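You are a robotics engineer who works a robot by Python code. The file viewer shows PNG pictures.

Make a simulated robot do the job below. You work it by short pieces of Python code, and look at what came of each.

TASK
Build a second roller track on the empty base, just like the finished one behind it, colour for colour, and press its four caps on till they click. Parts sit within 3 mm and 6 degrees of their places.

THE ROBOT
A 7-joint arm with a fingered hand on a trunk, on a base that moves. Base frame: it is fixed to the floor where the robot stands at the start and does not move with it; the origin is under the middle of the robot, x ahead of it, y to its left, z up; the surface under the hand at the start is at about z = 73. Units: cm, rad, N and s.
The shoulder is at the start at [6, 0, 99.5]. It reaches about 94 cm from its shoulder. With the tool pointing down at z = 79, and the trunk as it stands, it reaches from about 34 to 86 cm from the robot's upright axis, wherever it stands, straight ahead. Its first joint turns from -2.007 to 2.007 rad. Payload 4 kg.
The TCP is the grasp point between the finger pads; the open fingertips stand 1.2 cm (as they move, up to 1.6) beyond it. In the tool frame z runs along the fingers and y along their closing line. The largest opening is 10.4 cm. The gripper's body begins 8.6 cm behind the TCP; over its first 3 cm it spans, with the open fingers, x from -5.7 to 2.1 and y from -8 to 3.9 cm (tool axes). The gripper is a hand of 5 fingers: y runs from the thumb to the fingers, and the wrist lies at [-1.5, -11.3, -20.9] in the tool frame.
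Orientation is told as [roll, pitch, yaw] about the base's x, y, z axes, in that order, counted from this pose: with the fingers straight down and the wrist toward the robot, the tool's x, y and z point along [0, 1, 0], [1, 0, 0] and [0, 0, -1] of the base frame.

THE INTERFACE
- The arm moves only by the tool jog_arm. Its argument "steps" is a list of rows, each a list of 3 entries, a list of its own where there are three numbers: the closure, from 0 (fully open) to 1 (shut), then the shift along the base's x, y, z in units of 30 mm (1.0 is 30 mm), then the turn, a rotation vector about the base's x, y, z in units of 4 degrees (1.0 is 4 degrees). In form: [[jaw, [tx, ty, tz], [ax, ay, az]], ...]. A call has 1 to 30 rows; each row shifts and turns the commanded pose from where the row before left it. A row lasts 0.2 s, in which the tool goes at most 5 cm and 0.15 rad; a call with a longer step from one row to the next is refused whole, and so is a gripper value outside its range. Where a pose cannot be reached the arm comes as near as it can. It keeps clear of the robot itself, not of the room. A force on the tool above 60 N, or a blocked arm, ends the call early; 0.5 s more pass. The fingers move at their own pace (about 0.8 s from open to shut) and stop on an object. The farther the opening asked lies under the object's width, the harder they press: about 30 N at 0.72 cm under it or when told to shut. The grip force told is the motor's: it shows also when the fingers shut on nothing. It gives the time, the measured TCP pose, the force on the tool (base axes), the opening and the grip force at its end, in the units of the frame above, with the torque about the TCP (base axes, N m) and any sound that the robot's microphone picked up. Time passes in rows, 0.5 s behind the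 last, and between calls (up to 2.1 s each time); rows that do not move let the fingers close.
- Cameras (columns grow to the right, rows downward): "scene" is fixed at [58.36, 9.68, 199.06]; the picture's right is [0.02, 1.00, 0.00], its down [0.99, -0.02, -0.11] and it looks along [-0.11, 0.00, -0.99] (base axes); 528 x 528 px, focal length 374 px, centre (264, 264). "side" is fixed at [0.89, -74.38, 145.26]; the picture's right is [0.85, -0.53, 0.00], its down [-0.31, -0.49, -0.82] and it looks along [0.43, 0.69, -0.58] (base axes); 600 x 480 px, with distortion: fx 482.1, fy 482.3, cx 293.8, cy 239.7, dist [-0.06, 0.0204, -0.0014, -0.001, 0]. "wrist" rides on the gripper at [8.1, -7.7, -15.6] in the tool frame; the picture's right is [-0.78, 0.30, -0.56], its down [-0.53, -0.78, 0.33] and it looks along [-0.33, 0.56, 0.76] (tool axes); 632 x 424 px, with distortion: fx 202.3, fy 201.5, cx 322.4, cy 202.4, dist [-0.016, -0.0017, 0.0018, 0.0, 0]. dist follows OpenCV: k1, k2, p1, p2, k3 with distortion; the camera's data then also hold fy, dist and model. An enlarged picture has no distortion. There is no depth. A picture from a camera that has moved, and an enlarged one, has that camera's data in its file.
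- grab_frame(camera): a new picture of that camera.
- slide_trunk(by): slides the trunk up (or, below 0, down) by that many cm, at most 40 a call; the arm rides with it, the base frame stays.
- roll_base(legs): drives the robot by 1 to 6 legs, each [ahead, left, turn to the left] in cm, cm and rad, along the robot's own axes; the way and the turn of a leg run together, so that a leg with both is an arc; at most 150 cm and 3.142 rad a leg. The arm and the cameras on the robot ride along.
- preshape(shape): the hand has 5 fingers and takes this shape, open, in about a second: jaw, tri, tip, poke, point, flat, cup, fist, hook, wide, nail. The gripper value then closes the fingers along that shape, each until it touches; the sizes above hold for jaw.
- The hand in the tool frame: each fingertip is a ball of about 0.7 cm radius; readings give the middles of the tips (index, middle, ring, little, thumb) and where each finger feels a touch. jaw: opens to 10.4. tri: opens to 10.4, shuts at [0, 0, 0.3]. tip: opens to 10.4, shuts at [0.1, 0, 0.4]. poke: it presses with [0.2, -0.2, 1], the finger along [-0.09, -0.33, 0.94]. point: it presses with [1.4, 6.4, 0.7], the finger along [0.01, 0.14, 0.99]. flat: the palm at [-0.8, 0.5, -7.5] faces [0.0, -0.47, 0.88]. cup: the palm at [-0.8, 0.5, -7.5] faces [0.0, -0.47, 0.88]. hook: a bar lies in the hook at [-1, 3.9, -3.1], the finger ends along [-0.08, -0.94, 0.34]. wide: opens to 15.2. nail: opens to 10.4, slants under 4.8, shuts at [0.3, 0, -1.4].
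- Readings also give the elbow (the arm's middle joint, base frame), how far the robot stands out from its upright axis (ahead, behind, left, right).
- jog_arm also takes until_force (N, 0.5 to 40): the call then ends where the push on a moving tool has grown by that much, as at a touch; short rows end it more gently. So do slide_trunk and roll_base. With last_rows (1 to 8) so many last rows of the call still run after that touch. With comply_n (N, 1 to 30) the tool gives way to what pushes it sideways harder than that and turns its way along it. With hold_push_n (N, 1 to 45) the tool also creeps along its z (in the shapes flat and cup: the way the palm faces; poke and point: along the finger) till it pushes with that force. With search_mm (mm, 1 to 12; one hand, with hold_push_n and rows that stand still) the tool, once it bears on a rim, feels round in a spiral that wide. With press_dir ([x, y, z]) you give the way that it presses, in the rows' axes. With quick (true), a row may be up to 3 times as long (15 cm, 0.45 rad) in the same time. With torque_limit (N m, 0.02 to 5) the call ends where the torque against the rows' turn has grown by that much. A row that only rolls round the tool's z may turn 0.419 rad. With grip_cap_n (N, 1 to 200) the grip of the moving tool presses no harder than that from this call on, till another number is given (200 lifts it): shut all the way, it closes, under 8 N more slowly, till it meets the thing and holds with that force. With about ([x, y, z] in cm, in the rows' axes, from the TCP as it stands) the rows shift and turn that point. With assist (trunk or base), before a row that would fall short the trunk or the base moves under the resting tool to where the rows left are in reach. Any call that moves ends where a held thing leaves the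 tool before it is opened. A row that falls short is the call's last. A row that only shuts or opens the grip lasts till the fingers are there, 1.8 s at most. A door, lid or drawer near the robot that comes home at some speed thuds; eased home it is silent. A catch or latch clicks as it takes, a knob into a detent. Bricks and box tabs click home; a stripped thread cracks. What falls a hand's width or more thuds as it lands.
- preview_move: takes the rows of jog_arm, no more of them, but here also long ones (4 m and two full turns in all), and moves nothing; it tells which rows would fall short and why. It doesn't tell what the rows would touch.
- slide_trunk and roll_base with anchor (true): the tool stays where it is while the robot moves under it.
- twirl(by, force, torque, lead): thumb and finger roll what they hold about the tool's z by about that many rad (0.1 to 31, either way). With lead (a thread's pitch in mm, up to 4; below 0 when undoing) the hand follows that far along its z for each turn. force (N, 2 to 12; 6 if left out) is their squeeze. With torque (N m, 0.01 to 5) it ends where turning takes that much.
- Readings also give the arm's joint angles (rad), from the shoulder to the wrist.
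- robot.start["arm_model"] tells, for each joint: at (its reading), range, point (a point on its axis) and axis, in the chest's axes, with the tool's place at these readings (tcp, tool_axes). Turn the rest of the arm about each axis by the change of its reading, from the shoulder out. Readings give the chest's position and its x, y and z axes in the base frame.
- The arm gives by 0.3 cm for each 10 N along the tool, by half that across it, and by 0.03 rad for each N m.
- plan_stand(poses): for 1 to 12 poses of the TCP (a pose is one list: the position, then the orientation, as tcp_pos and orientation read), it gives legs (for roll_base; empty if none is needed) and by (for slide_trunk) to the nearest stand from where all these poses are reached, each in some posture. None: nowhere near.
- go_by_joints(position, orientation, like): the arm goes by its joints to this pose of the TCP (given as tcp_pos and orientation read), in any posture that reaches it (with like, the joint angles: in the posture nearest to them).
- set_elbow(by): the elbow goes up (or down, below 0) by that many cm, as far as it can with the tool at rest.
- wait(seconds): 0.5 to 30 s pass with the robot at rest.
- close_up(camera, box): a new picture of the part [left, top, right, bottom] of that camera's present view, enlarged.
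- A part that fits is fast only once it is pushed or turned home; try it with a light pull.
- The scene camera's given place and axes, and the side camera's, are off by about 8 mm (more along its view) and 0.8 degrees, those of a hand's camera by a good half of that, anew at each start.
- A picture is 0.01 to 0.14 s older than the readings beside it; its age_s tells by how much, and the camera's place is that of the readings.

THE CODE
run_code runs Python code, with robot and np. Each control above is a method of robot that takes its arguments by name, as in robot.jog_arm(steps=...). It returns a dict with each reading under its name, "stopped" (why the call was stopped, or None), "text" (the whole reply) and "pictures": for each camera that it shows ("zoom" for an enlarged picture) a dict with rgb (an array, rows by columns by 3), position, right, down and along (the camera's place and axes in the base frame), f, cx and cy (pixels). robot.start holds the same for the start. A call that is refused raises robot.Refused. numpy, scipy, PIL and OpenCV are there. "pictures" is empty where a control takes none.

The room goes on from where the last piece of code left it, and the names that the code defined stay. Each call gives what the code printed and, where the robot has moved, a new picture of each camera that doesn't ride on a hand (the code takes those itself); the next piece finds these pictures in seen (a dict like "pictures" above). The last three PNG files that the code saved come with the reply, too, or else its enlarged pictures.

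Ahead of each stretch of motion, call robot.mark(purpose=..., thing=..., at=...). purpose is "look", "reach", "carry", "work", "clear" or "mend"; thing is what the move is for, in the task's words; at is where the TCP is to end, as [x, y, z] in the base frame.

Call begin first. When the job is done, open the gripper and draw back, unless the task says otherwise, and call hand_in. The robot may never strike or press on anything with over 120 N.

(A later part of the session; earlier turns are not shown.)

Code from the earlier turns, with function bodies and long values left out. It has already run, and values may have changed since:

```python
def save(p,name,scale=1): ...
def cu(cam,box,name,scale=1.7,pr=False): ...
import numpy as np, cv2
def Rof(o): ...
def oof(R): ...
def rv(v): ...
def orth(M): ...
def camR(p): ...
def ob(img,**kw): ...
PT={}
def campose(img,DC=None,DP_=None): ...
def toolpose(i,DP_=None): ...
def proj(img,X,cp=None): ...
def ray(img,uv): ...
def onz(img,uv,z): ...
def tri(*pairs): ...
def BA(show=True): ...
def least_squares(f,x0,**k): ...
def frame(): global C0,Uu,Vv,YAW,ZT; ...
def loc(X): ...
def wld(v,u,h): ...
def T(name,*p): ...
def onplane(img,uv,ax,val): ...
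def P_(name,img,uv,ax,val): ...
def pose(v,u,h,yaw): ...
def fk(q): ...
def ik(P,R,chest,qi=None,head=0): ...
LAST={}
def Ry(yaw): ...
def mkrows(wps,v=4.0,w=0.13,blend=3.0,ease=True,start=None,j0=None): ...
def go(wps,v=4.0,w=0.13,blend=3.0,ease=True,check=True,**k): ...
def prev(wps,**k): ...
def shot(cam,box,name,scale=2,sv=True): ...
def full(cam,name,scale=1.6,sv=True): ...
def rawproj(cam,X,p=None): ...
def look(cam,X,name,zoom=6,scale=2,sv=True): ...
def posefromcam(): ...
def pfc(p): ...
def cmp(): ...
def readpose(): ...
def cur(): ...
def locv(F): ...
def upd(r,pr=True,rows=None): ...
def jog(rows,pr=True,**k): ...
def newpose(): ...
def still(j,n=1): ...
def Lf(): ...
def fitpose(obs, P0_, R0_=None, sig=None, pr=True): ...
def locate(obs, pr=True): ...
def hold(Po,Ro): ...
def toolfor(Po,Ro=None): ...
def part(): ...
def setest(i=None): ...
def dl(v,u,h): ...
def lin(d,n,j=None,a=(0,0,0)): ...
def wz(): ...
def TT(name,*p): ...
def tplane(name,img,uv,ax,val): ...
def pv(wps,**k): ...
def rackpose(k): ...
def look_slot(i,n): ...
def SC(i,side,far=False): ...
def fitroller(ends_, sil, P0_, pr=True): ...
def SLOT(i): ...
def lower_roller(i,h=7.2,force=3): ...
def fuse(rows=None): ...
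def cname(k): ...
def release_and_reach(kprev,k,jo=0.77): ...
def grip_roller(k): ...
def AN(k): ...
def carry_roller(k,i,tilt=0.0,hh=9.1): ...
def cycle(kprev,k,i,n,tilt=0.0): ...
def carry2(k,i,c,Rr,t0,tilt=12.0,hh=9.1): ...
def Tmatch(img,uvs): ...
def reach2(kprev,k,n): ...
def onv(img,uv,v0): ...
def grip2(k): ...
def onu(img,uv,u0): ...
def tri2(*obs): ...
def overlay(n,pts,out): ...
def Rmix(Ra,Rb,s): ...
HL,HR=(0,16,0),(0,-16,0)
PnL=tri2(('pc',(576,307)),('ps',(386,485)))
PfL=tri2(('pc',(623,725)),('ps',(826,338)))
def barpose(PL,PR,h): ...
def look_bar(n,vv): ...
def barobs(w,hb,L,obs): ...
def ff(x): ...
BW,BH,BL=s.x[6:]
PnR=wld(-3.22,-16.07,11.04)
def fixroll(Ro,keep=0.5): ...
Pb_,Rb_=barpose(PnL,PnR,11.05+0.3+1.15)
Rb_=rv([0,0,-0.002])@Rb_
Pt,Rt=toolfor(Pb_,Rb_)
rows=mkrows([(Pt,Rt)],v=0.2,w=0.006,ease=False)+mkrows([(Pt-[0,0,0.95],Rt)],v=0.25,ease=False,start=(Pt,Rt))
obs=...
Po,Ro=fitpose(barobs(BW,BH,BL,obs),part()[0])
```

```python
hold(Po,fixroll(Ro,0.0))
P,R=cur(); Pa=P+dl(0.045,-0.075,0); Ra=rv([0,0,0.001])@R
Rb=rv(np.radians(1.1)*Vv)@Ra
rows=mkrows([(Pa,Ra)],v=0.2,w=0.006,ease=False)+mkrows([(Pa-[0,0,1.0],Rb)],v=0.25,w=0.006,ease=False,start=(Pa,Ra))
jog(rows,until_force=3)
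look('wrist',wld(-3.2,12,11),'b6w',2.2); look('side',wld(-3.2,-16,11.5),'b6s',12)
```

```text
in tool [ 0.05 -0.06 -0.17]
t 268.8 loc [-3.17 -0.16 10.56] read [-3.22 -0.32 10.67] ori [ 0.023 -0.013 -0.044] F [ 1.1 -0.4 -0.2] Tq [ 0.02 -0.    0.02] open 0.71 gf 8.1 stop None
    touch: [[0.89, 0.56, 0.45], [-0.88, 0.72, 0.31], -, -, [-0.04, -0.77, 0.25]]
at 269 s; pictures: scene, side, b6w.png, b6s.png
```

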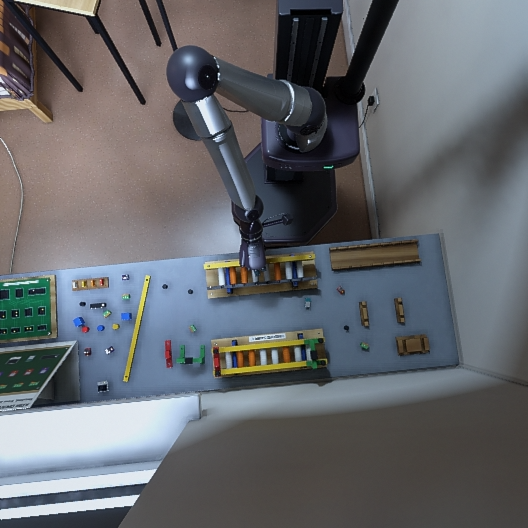

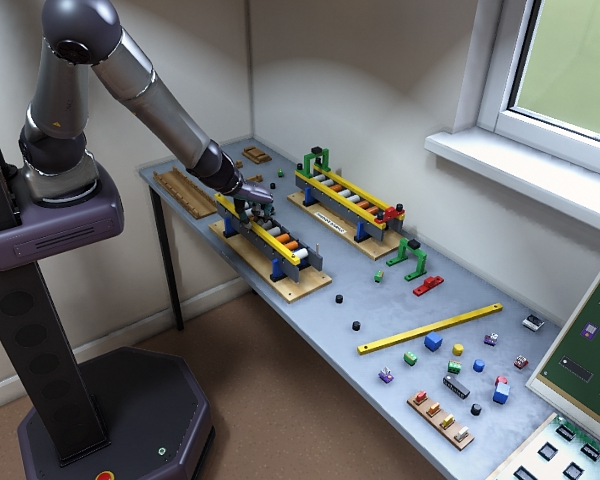

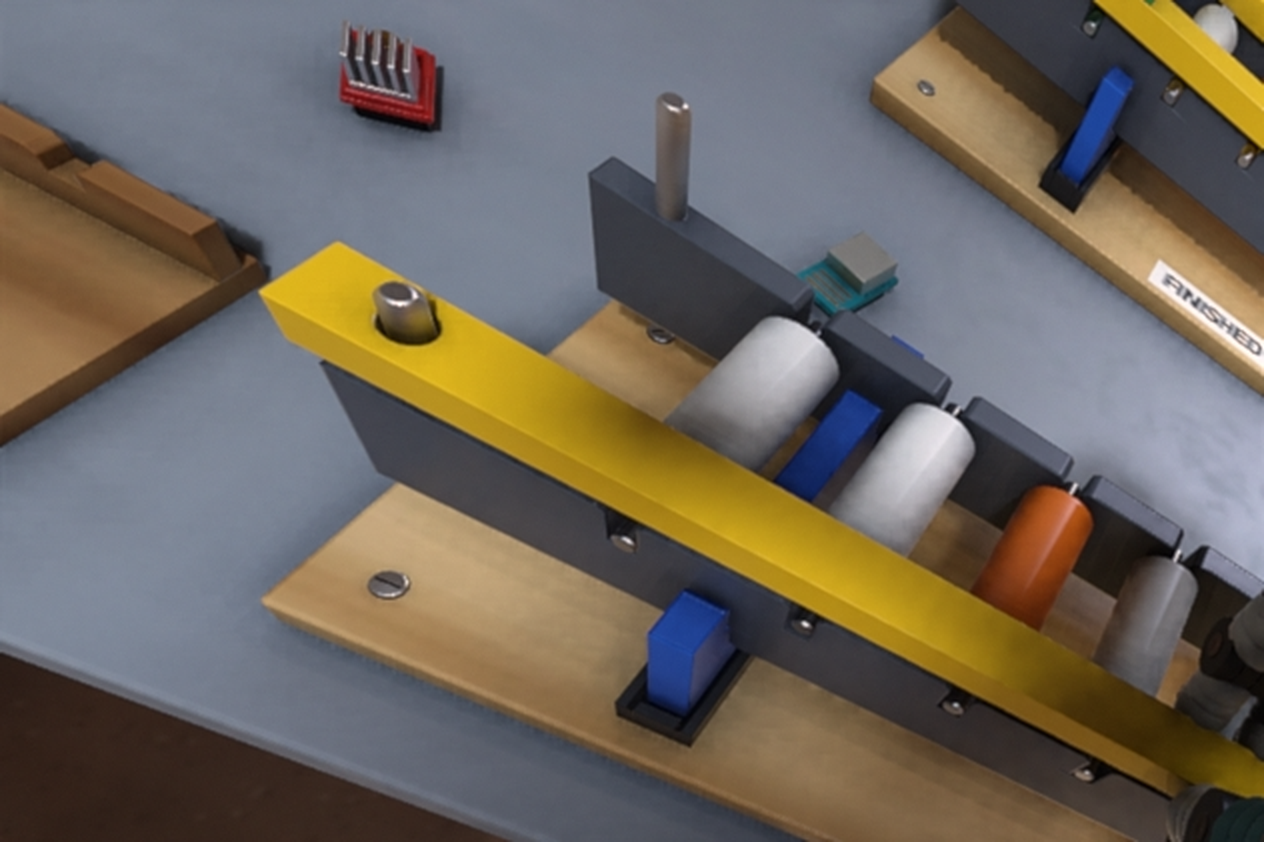

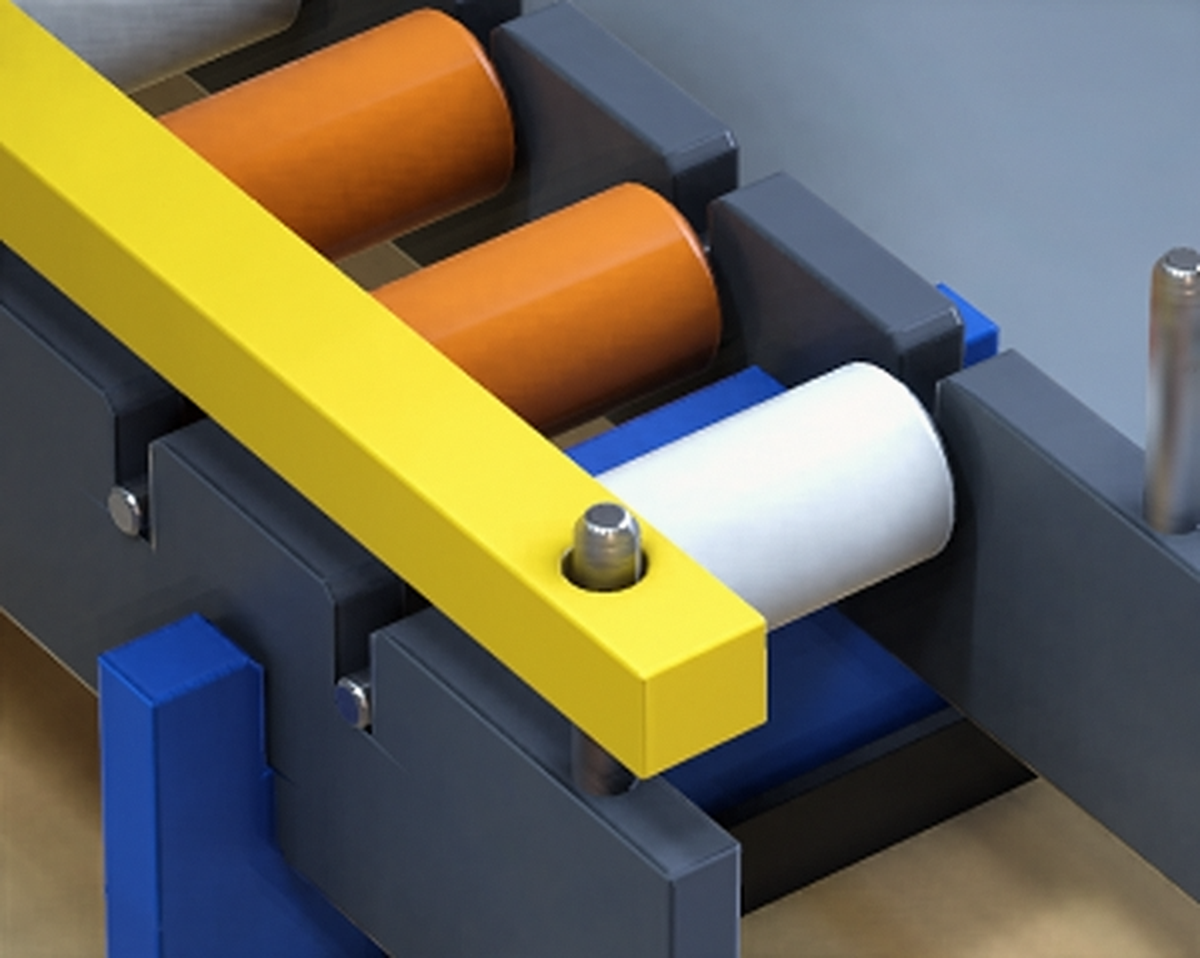

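```python
jog(lin([0,0,-1.35],5,1.0),until_force=3)
look('side',wld(-3.2,0,10),'b7s',5)
assert 9.1<loc(cur()[0])[2]<9.7
P,R=cur()
robot.mark(purpose='clear',thing='yellow bar',at=(P+[0,0,5]).tolist())
jog(still(0.76,1)+lin([0,0,0.8],1,0.76)+lin([0,0,3.6],2,0.76)+lin([0,0,0.8],1,0.76))
look('side',wld(-3.2,0,10),'b8s',4.5); look('scene',wld(13,-43,1),'b8c',4,2.5); look('side',wld(12,-44,1),'b8t',6)
```

```text
t 270.7 loc [-3.18 -0.2   9.45] read [-3.22 -0.3   9.58] ori [ 0.021 -0.012 -0.043] F [-0.7  0.9 -0.2] Tq [0.   0.03 0.  ] open 0.79 gf 7.9 stop stopped in row 5: the force on the tool changed by as much as was asked; the commanded pose now lies on the row's line, as far along as the tool got
    touch: [[0.9, 0.63, 0.49], [-0.76, 0.67, 0.33], -, -, [0.02, -0.8, 0.33]] | stopped in row 5: the force on the tool changed by as much as was asked; the commanded pose now lies on the row's line, as far along as the tool got
t 273.0 loc [-3.27 -0.15 14.58] read [-3.31 -0.11 14.54] ori [ 0.021 -0.012 -0.044] F [-0.8 -0.3 -0.5] Tq [ 0.03 -0.    0.01] open 2.61 gf 0.0 stop None
at 273 s; pictures: scene, side, b8s.png, b8c.png, b8t.png
```

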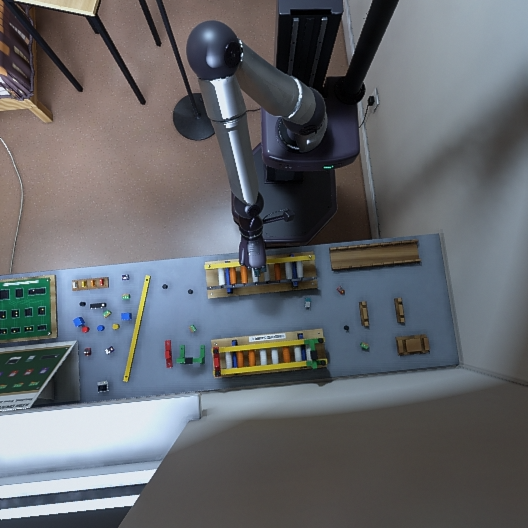

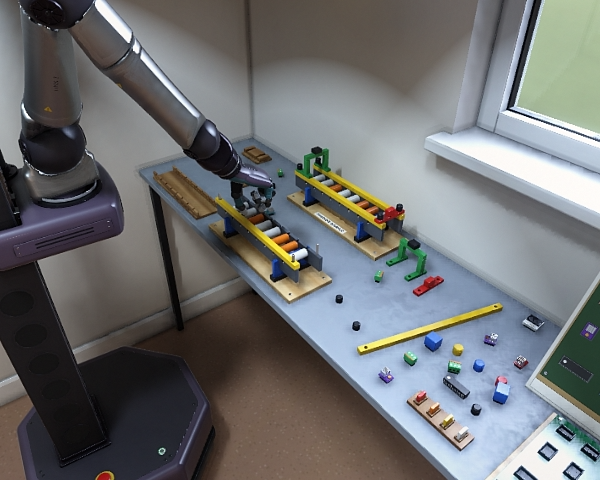

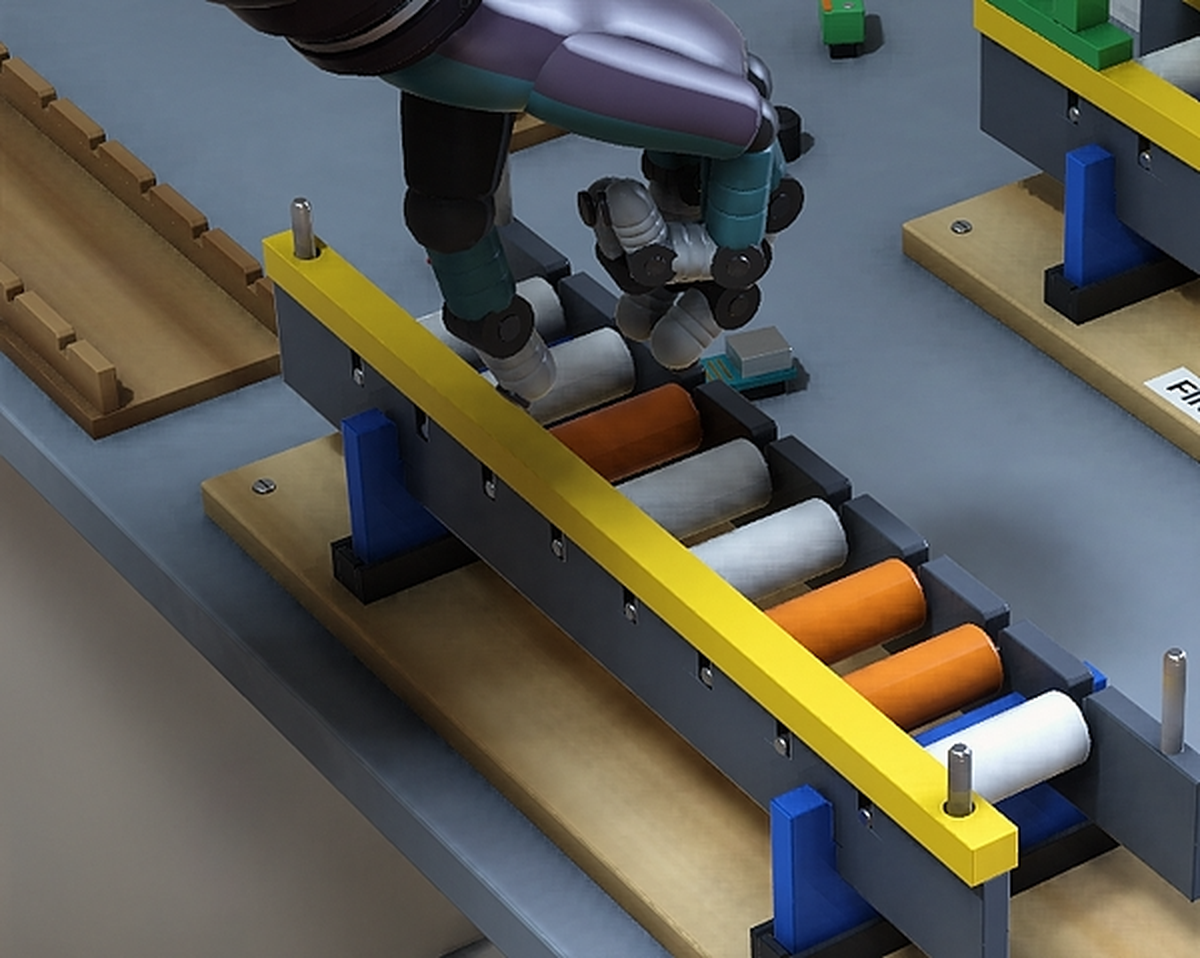

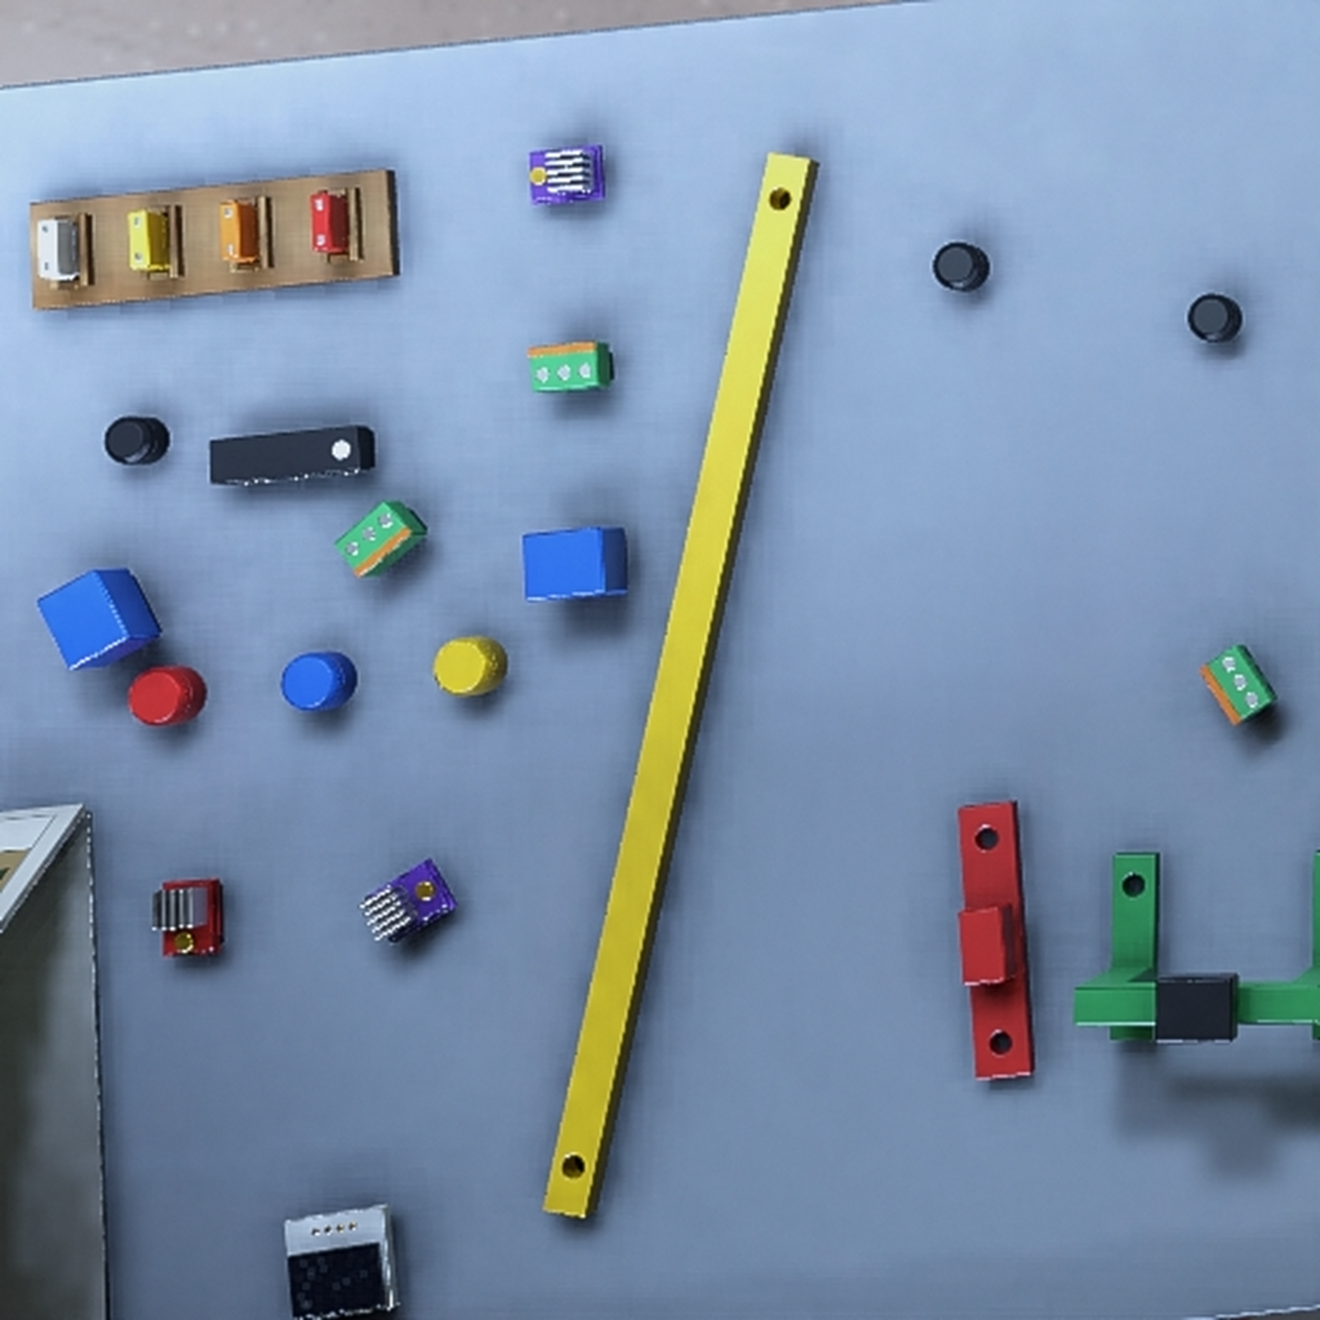

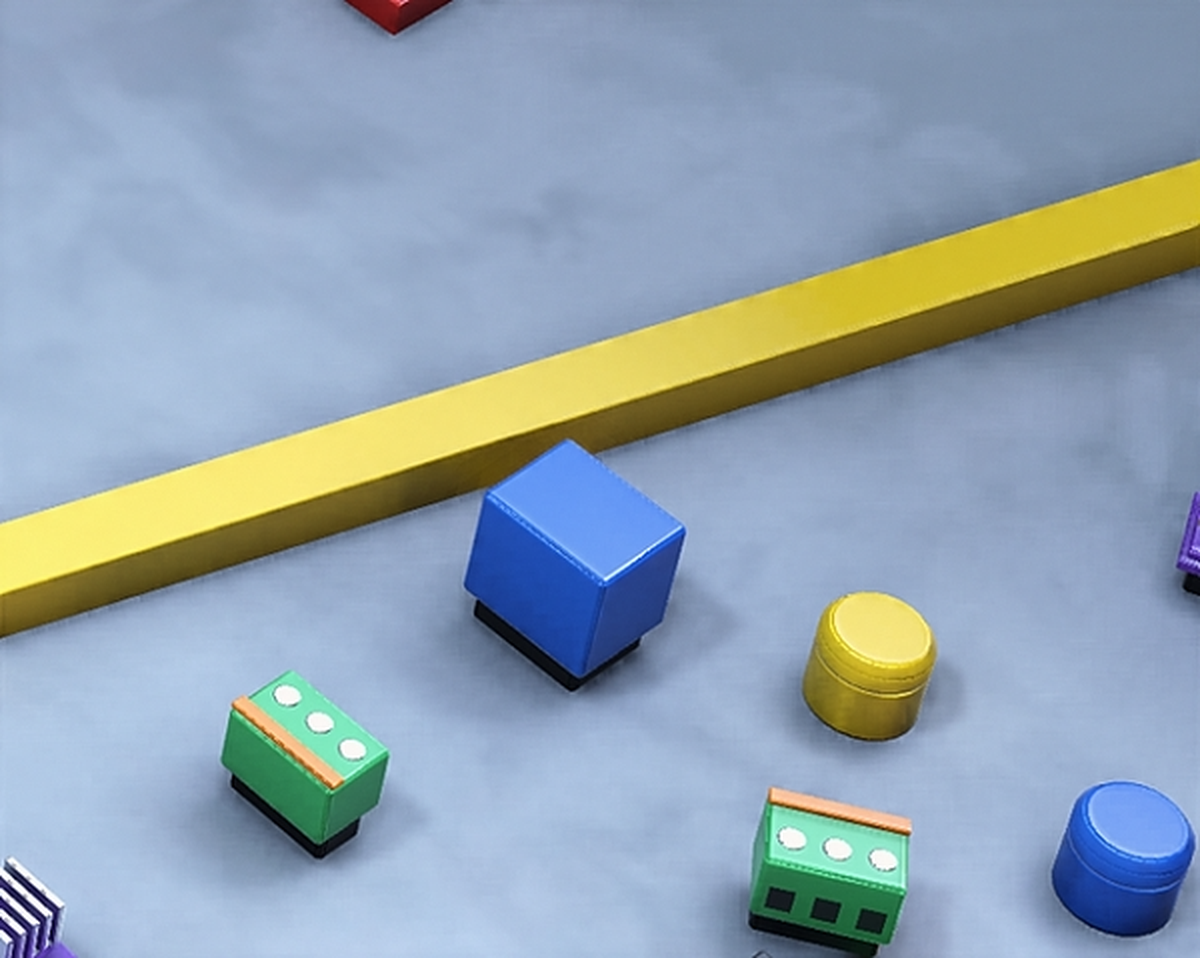

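```python
Xr=tri2(('b8c',(603,596)),('b8t',(569,438))); Xr2=tri2(('b8c',(528,600)),('b8t',(686,528)))
Bn=onz('b8c',(780,198),ZT+1.15); Bf=onz('b8c',(573,1166),ZT+1.15); print(loc(Bn).round(2),loc(Bf).round(2),np.linalg.norm(Bn-Bf),loc(PT['yB_n']).round(2),loc(PT['yB_f']).round(2))
cB=(PT['yB_n']+PT['yB_f'])/2; dB=PT['yB_f']-PT['yB_n']; yB=np.arctan2(dB[1],dB[0])-np.pi/2
gB=np.array([cB[0],cB[1],ZT+1.2]); RB=Ry(yB); print(loc(gB).round(2),np.degrees(yB-YAW))
print('relay corners in the tool frame',(RB.T@(Xr-gB)).round(2),(RB.T@(Xr2-gB)).round(2))
robot.mark(purpose='reach',thing='yellow bar',at=gB.tolist())
upd(robot.roll_base(legs=[[0,-27.5,0]])); print(LAST['robot x, y, heading'],LAST['joint angles'])
```

```text
[ 10.65 -44.24   2.86] res [[1.0, -1.0], [2.0, -0.0]]
[ 10.58 -46.72   2.87] res [[-1.0, 1.0], [-1.0, 0.0]]
[ -1.96 -38.26   1.15] [ 28.88 -46.82   1.15] 32.003962810636175 [ -1.95 -38.27   1.2 ] [ 28.9  -46.8    1.19]
[ 13.48 -42.53   1.2 ] -105.46123603830686
relay corners in the tool frame [-2.27  2.4  -1.66] [-1.67  4.81 -1.67]
t 275.2 loc [ -5.17 -27.78  14.52] read [ -5.23 -27.81  14.58] ori [ 0.021 -0.012 -0.043] F [ 0.3  0.1 -0.4] Tq [0.   0.   0.02] open 2.61 gf 0.0 stop None
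[1.31, -5.75, 0.01] [1.356, 0.611, 0.918, 2.304, 0.515, -0.113, -1.213]
at 275 s; pictures: scene, side
```

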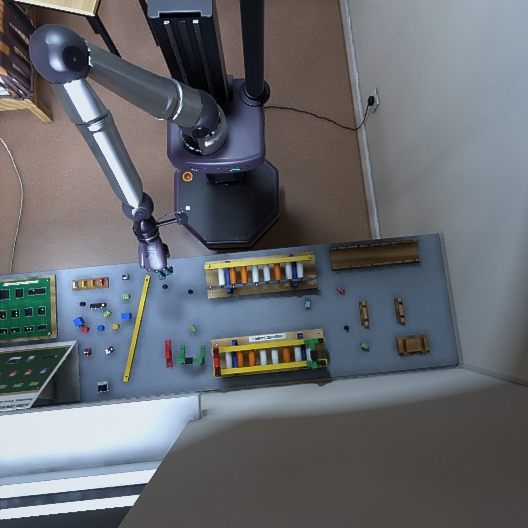

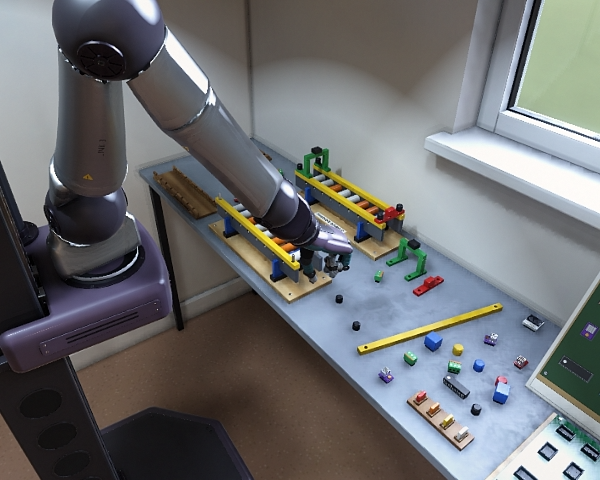

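```python
gB=np.array([cB[0],cB[1],ZT+1.2])+RB@[0.2,0,0]
P,R=cur()
wps=[(wld(11,-41,13.0),Rmix(R,RB,0.8),0.76),(gB+[0,0,6.5],RB,0.76),(gB+[0,0,3.0],RB,0.76)]
kw=dict(v=3.5,w=0.14,blend=[5,2])
r=prev(wps,**kw)
```

```text
17 rows
every row is in reach
fingertips at the last pose, as now bent (base frame): [[63.6, -33.4, 76.7], [61.9, -33.1, 76.7], [60.8, -30.2, 82.6], [59.8, -29.8, 83.3], [63.5, -29.4, 76.8]]
at 275 s; pictures: scene, side
```

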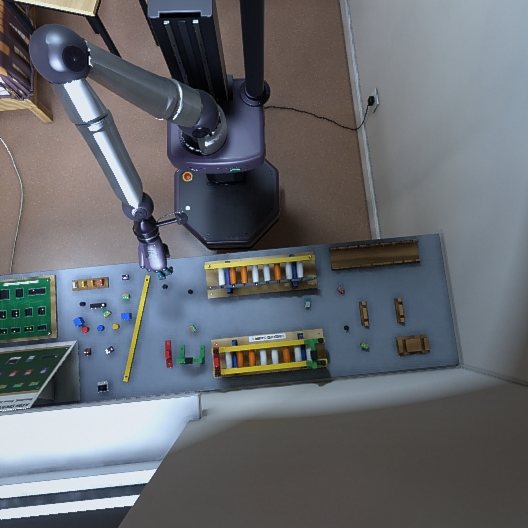

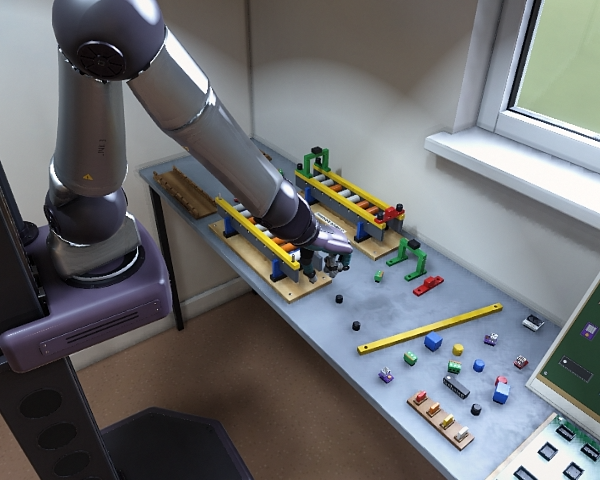

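```python
go(wps,**kw); print(LAST['joint angles'])
look('wrist',gB+RB@[4,0,0],'c1w',1.6); look('side',wld(12,-44,3),'c1s',5); look('scene',wld(13,-42,3),'c1c',4,2.5)
```

```text
t 279.2 loc [ 13.68 -42.69   4.1 ] read [ 13.75 -42.8    4.2 ] ori [-0.002  0.001 -1.839] F [0.1 0.4 0.8] Tq [ 0.01 -0.   -0.02] open 2.61 gf 0.1 stop None
[0.48, 1.213, 0.428, 1.134, 1.927, -1.162, -0.977]
at 279 s; pictures: scene, side, c1w.png, c1s.png, c1c.png
```

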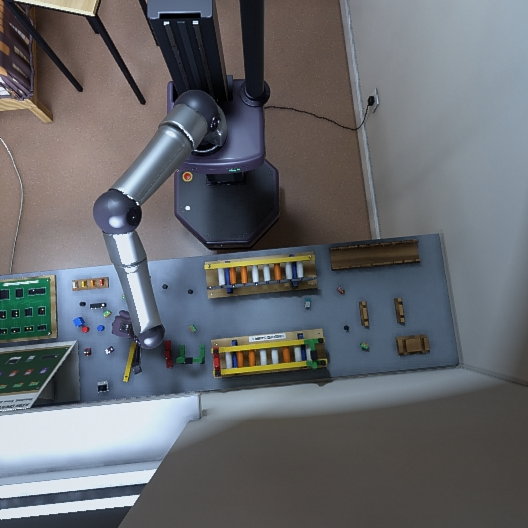

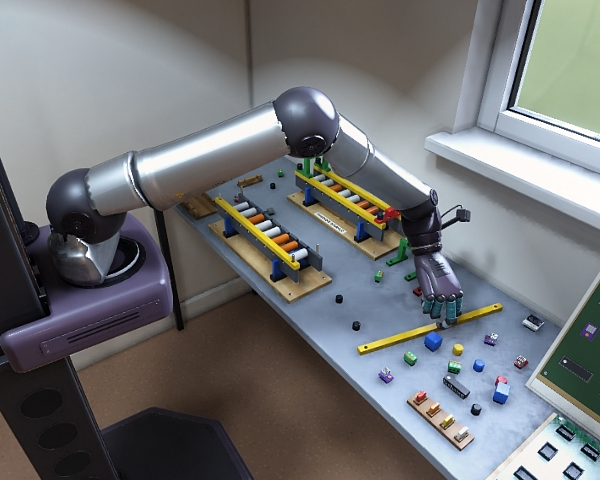

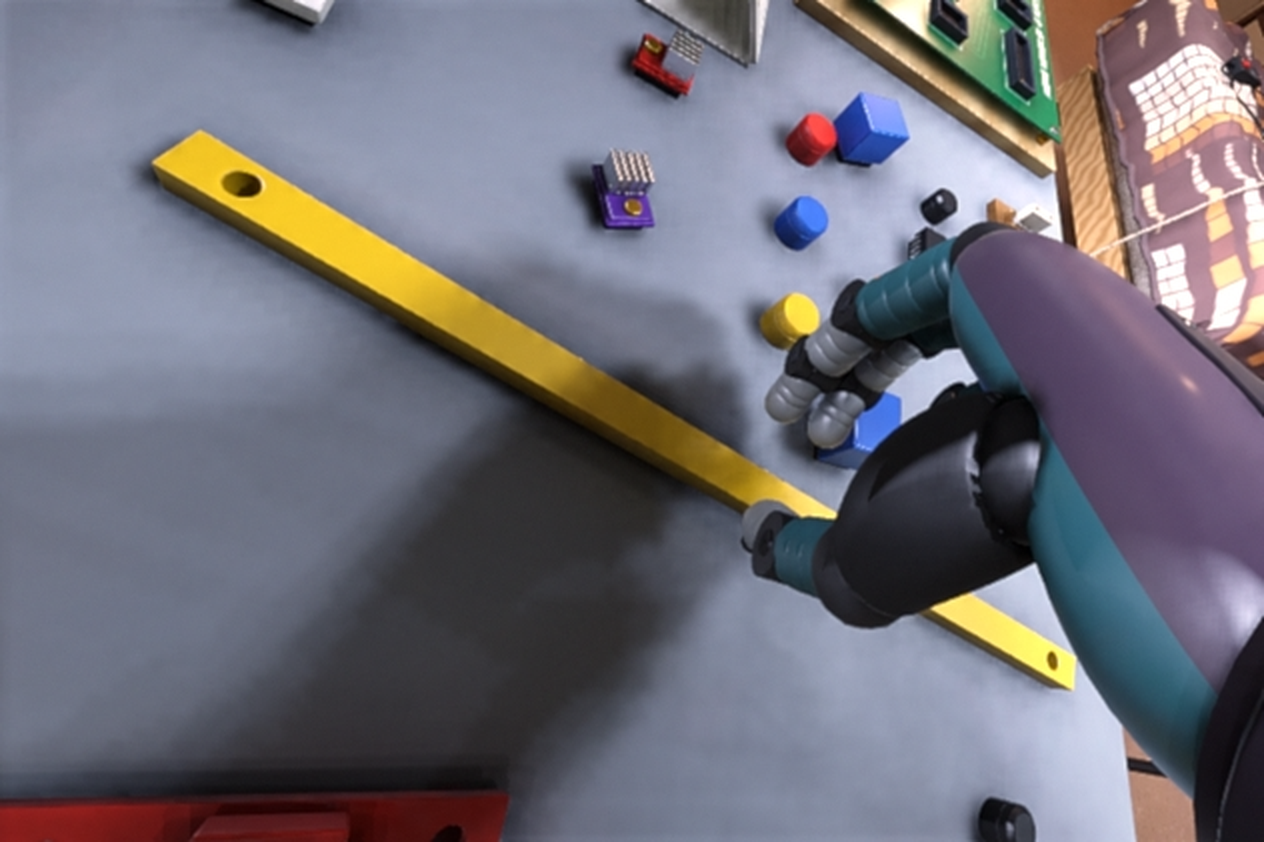

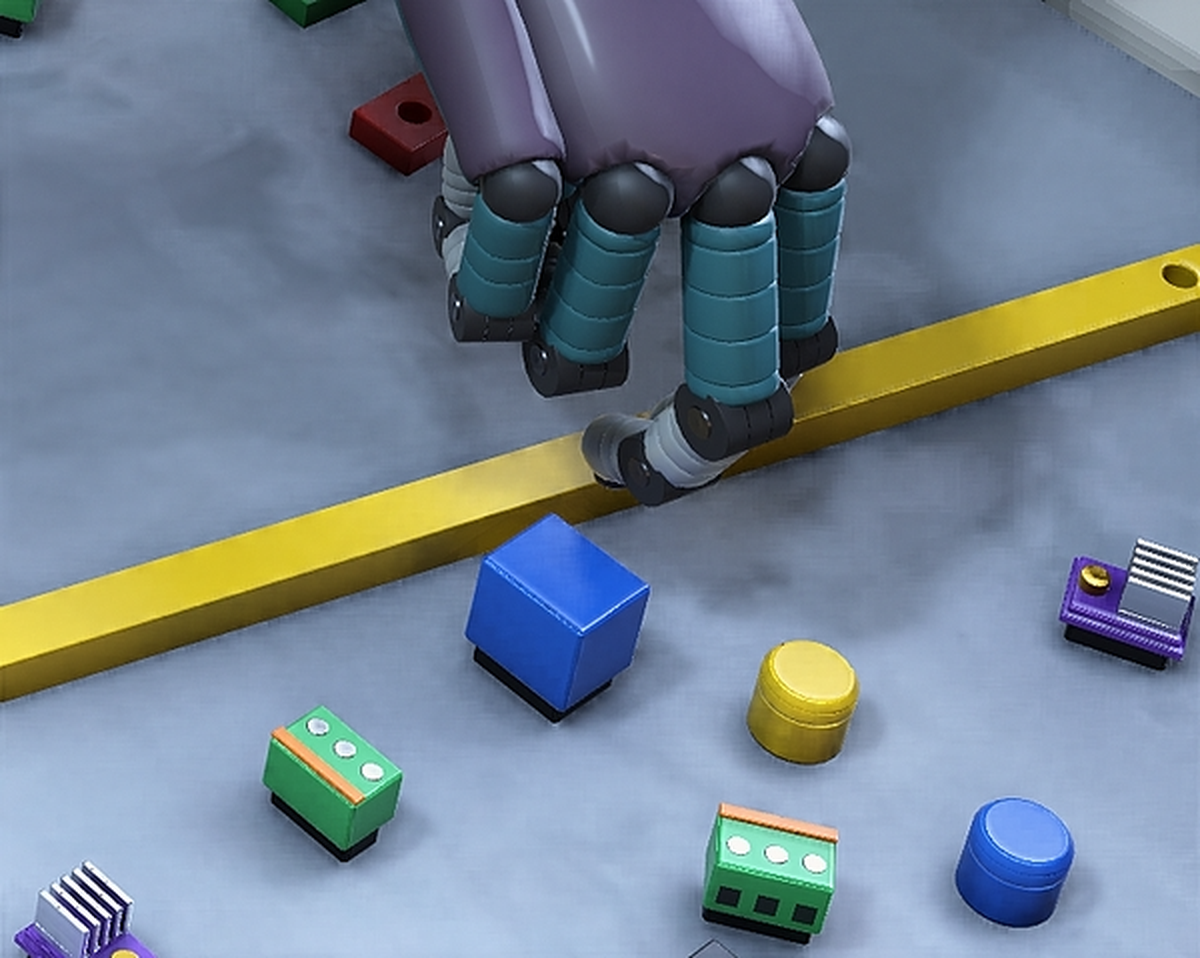

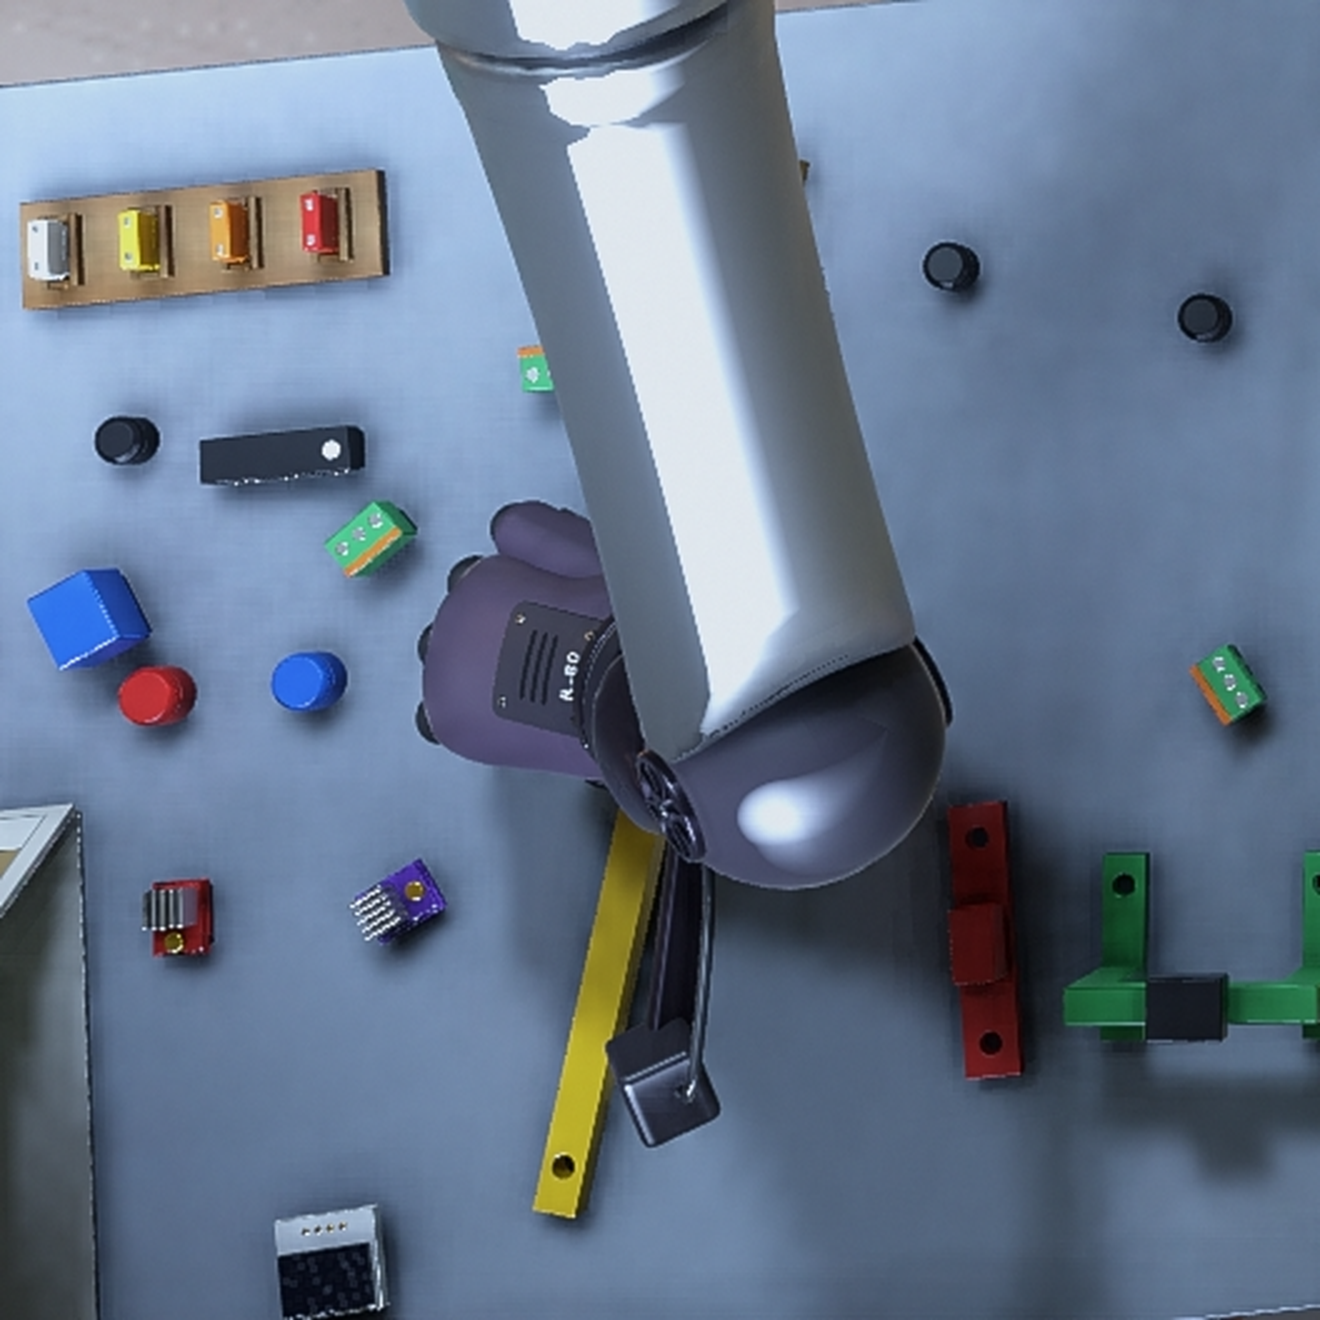

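```python
locate(Tmatch('c1c',[(520,619),(589,636),(502,702)])+[('c1w','yB_f',(242,184)),('c1w','yB_n',(1052,660))])
go([(gB+[0,0,2.2],RB),(gB-[0,0,0.03],RB)],v=0.5,blend=0.3,ease=False,until_force=3.5)
look('side',wld(12,-44,3),'c2s',7)
if LAST['stopped'] is None or loc(cur()[0])[2]<1.35:
    jog(still(1.0,1),grip_cap_n=8); print(LAST['fingertips'])
    Po=np.array([cB[0],cB[1],ZT+1.15]); hold(Po,rv([0,0,yB-YAW])@Lf())
    look('side',wld(3.3,0,10),'c2t',4.2); look('scene',wld(3.3,0,10),'c2c',4,3)
```

```text
hand [ 13.64 -42.62   4.08] moved [-0.04  0.07 -0.02] [ 0.0002  0.0007 -0.0005] res [-0. -1.  1. -0. -0. -0.  1.  1.  0.  2.]
t 280.9 loc [ 13.67 -42.62   1.19] read [ 13.67 -42.79   1.37] ori [-0.001  0.    -1.84 ] F [-0.4 -0.4  0.5] Tq [ 0.01 -0.02  0.03] open 2.61 gf 0.0 stop None
    touch: [[1.33, 2.01, 1.19], -, -, -, -]
t 282.2 loc [ 13.68 -42.63   1.19] read [ 13.67 -42.74   1.36] ori [-0.001  0.    -1.839] F [ 0.5 -0.8  1.9] Tq [-0.02 -0.01  0.  ] open 1.07 gf 8.4 stop None
    mean force: [-0.04, -0.12, 0.8] | touch: [[0.79, 0.71, 0.62], [-0.79, 0.57, 0.4], -, -, [0.05, -0.85, 0.22]]
[[0.85, 1.04, 0.39], [-0.96, 1.02, 0.45], [-2.55, -0.72, -5.69], [-3.55, -0.89, -6.42], [-0.04, -1.38, 0.26]]
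in tool [-0.23 -0.04  0.04]
at 282 s; pictures: scene, side, c2s.png, c2t.png, c2c.png
```

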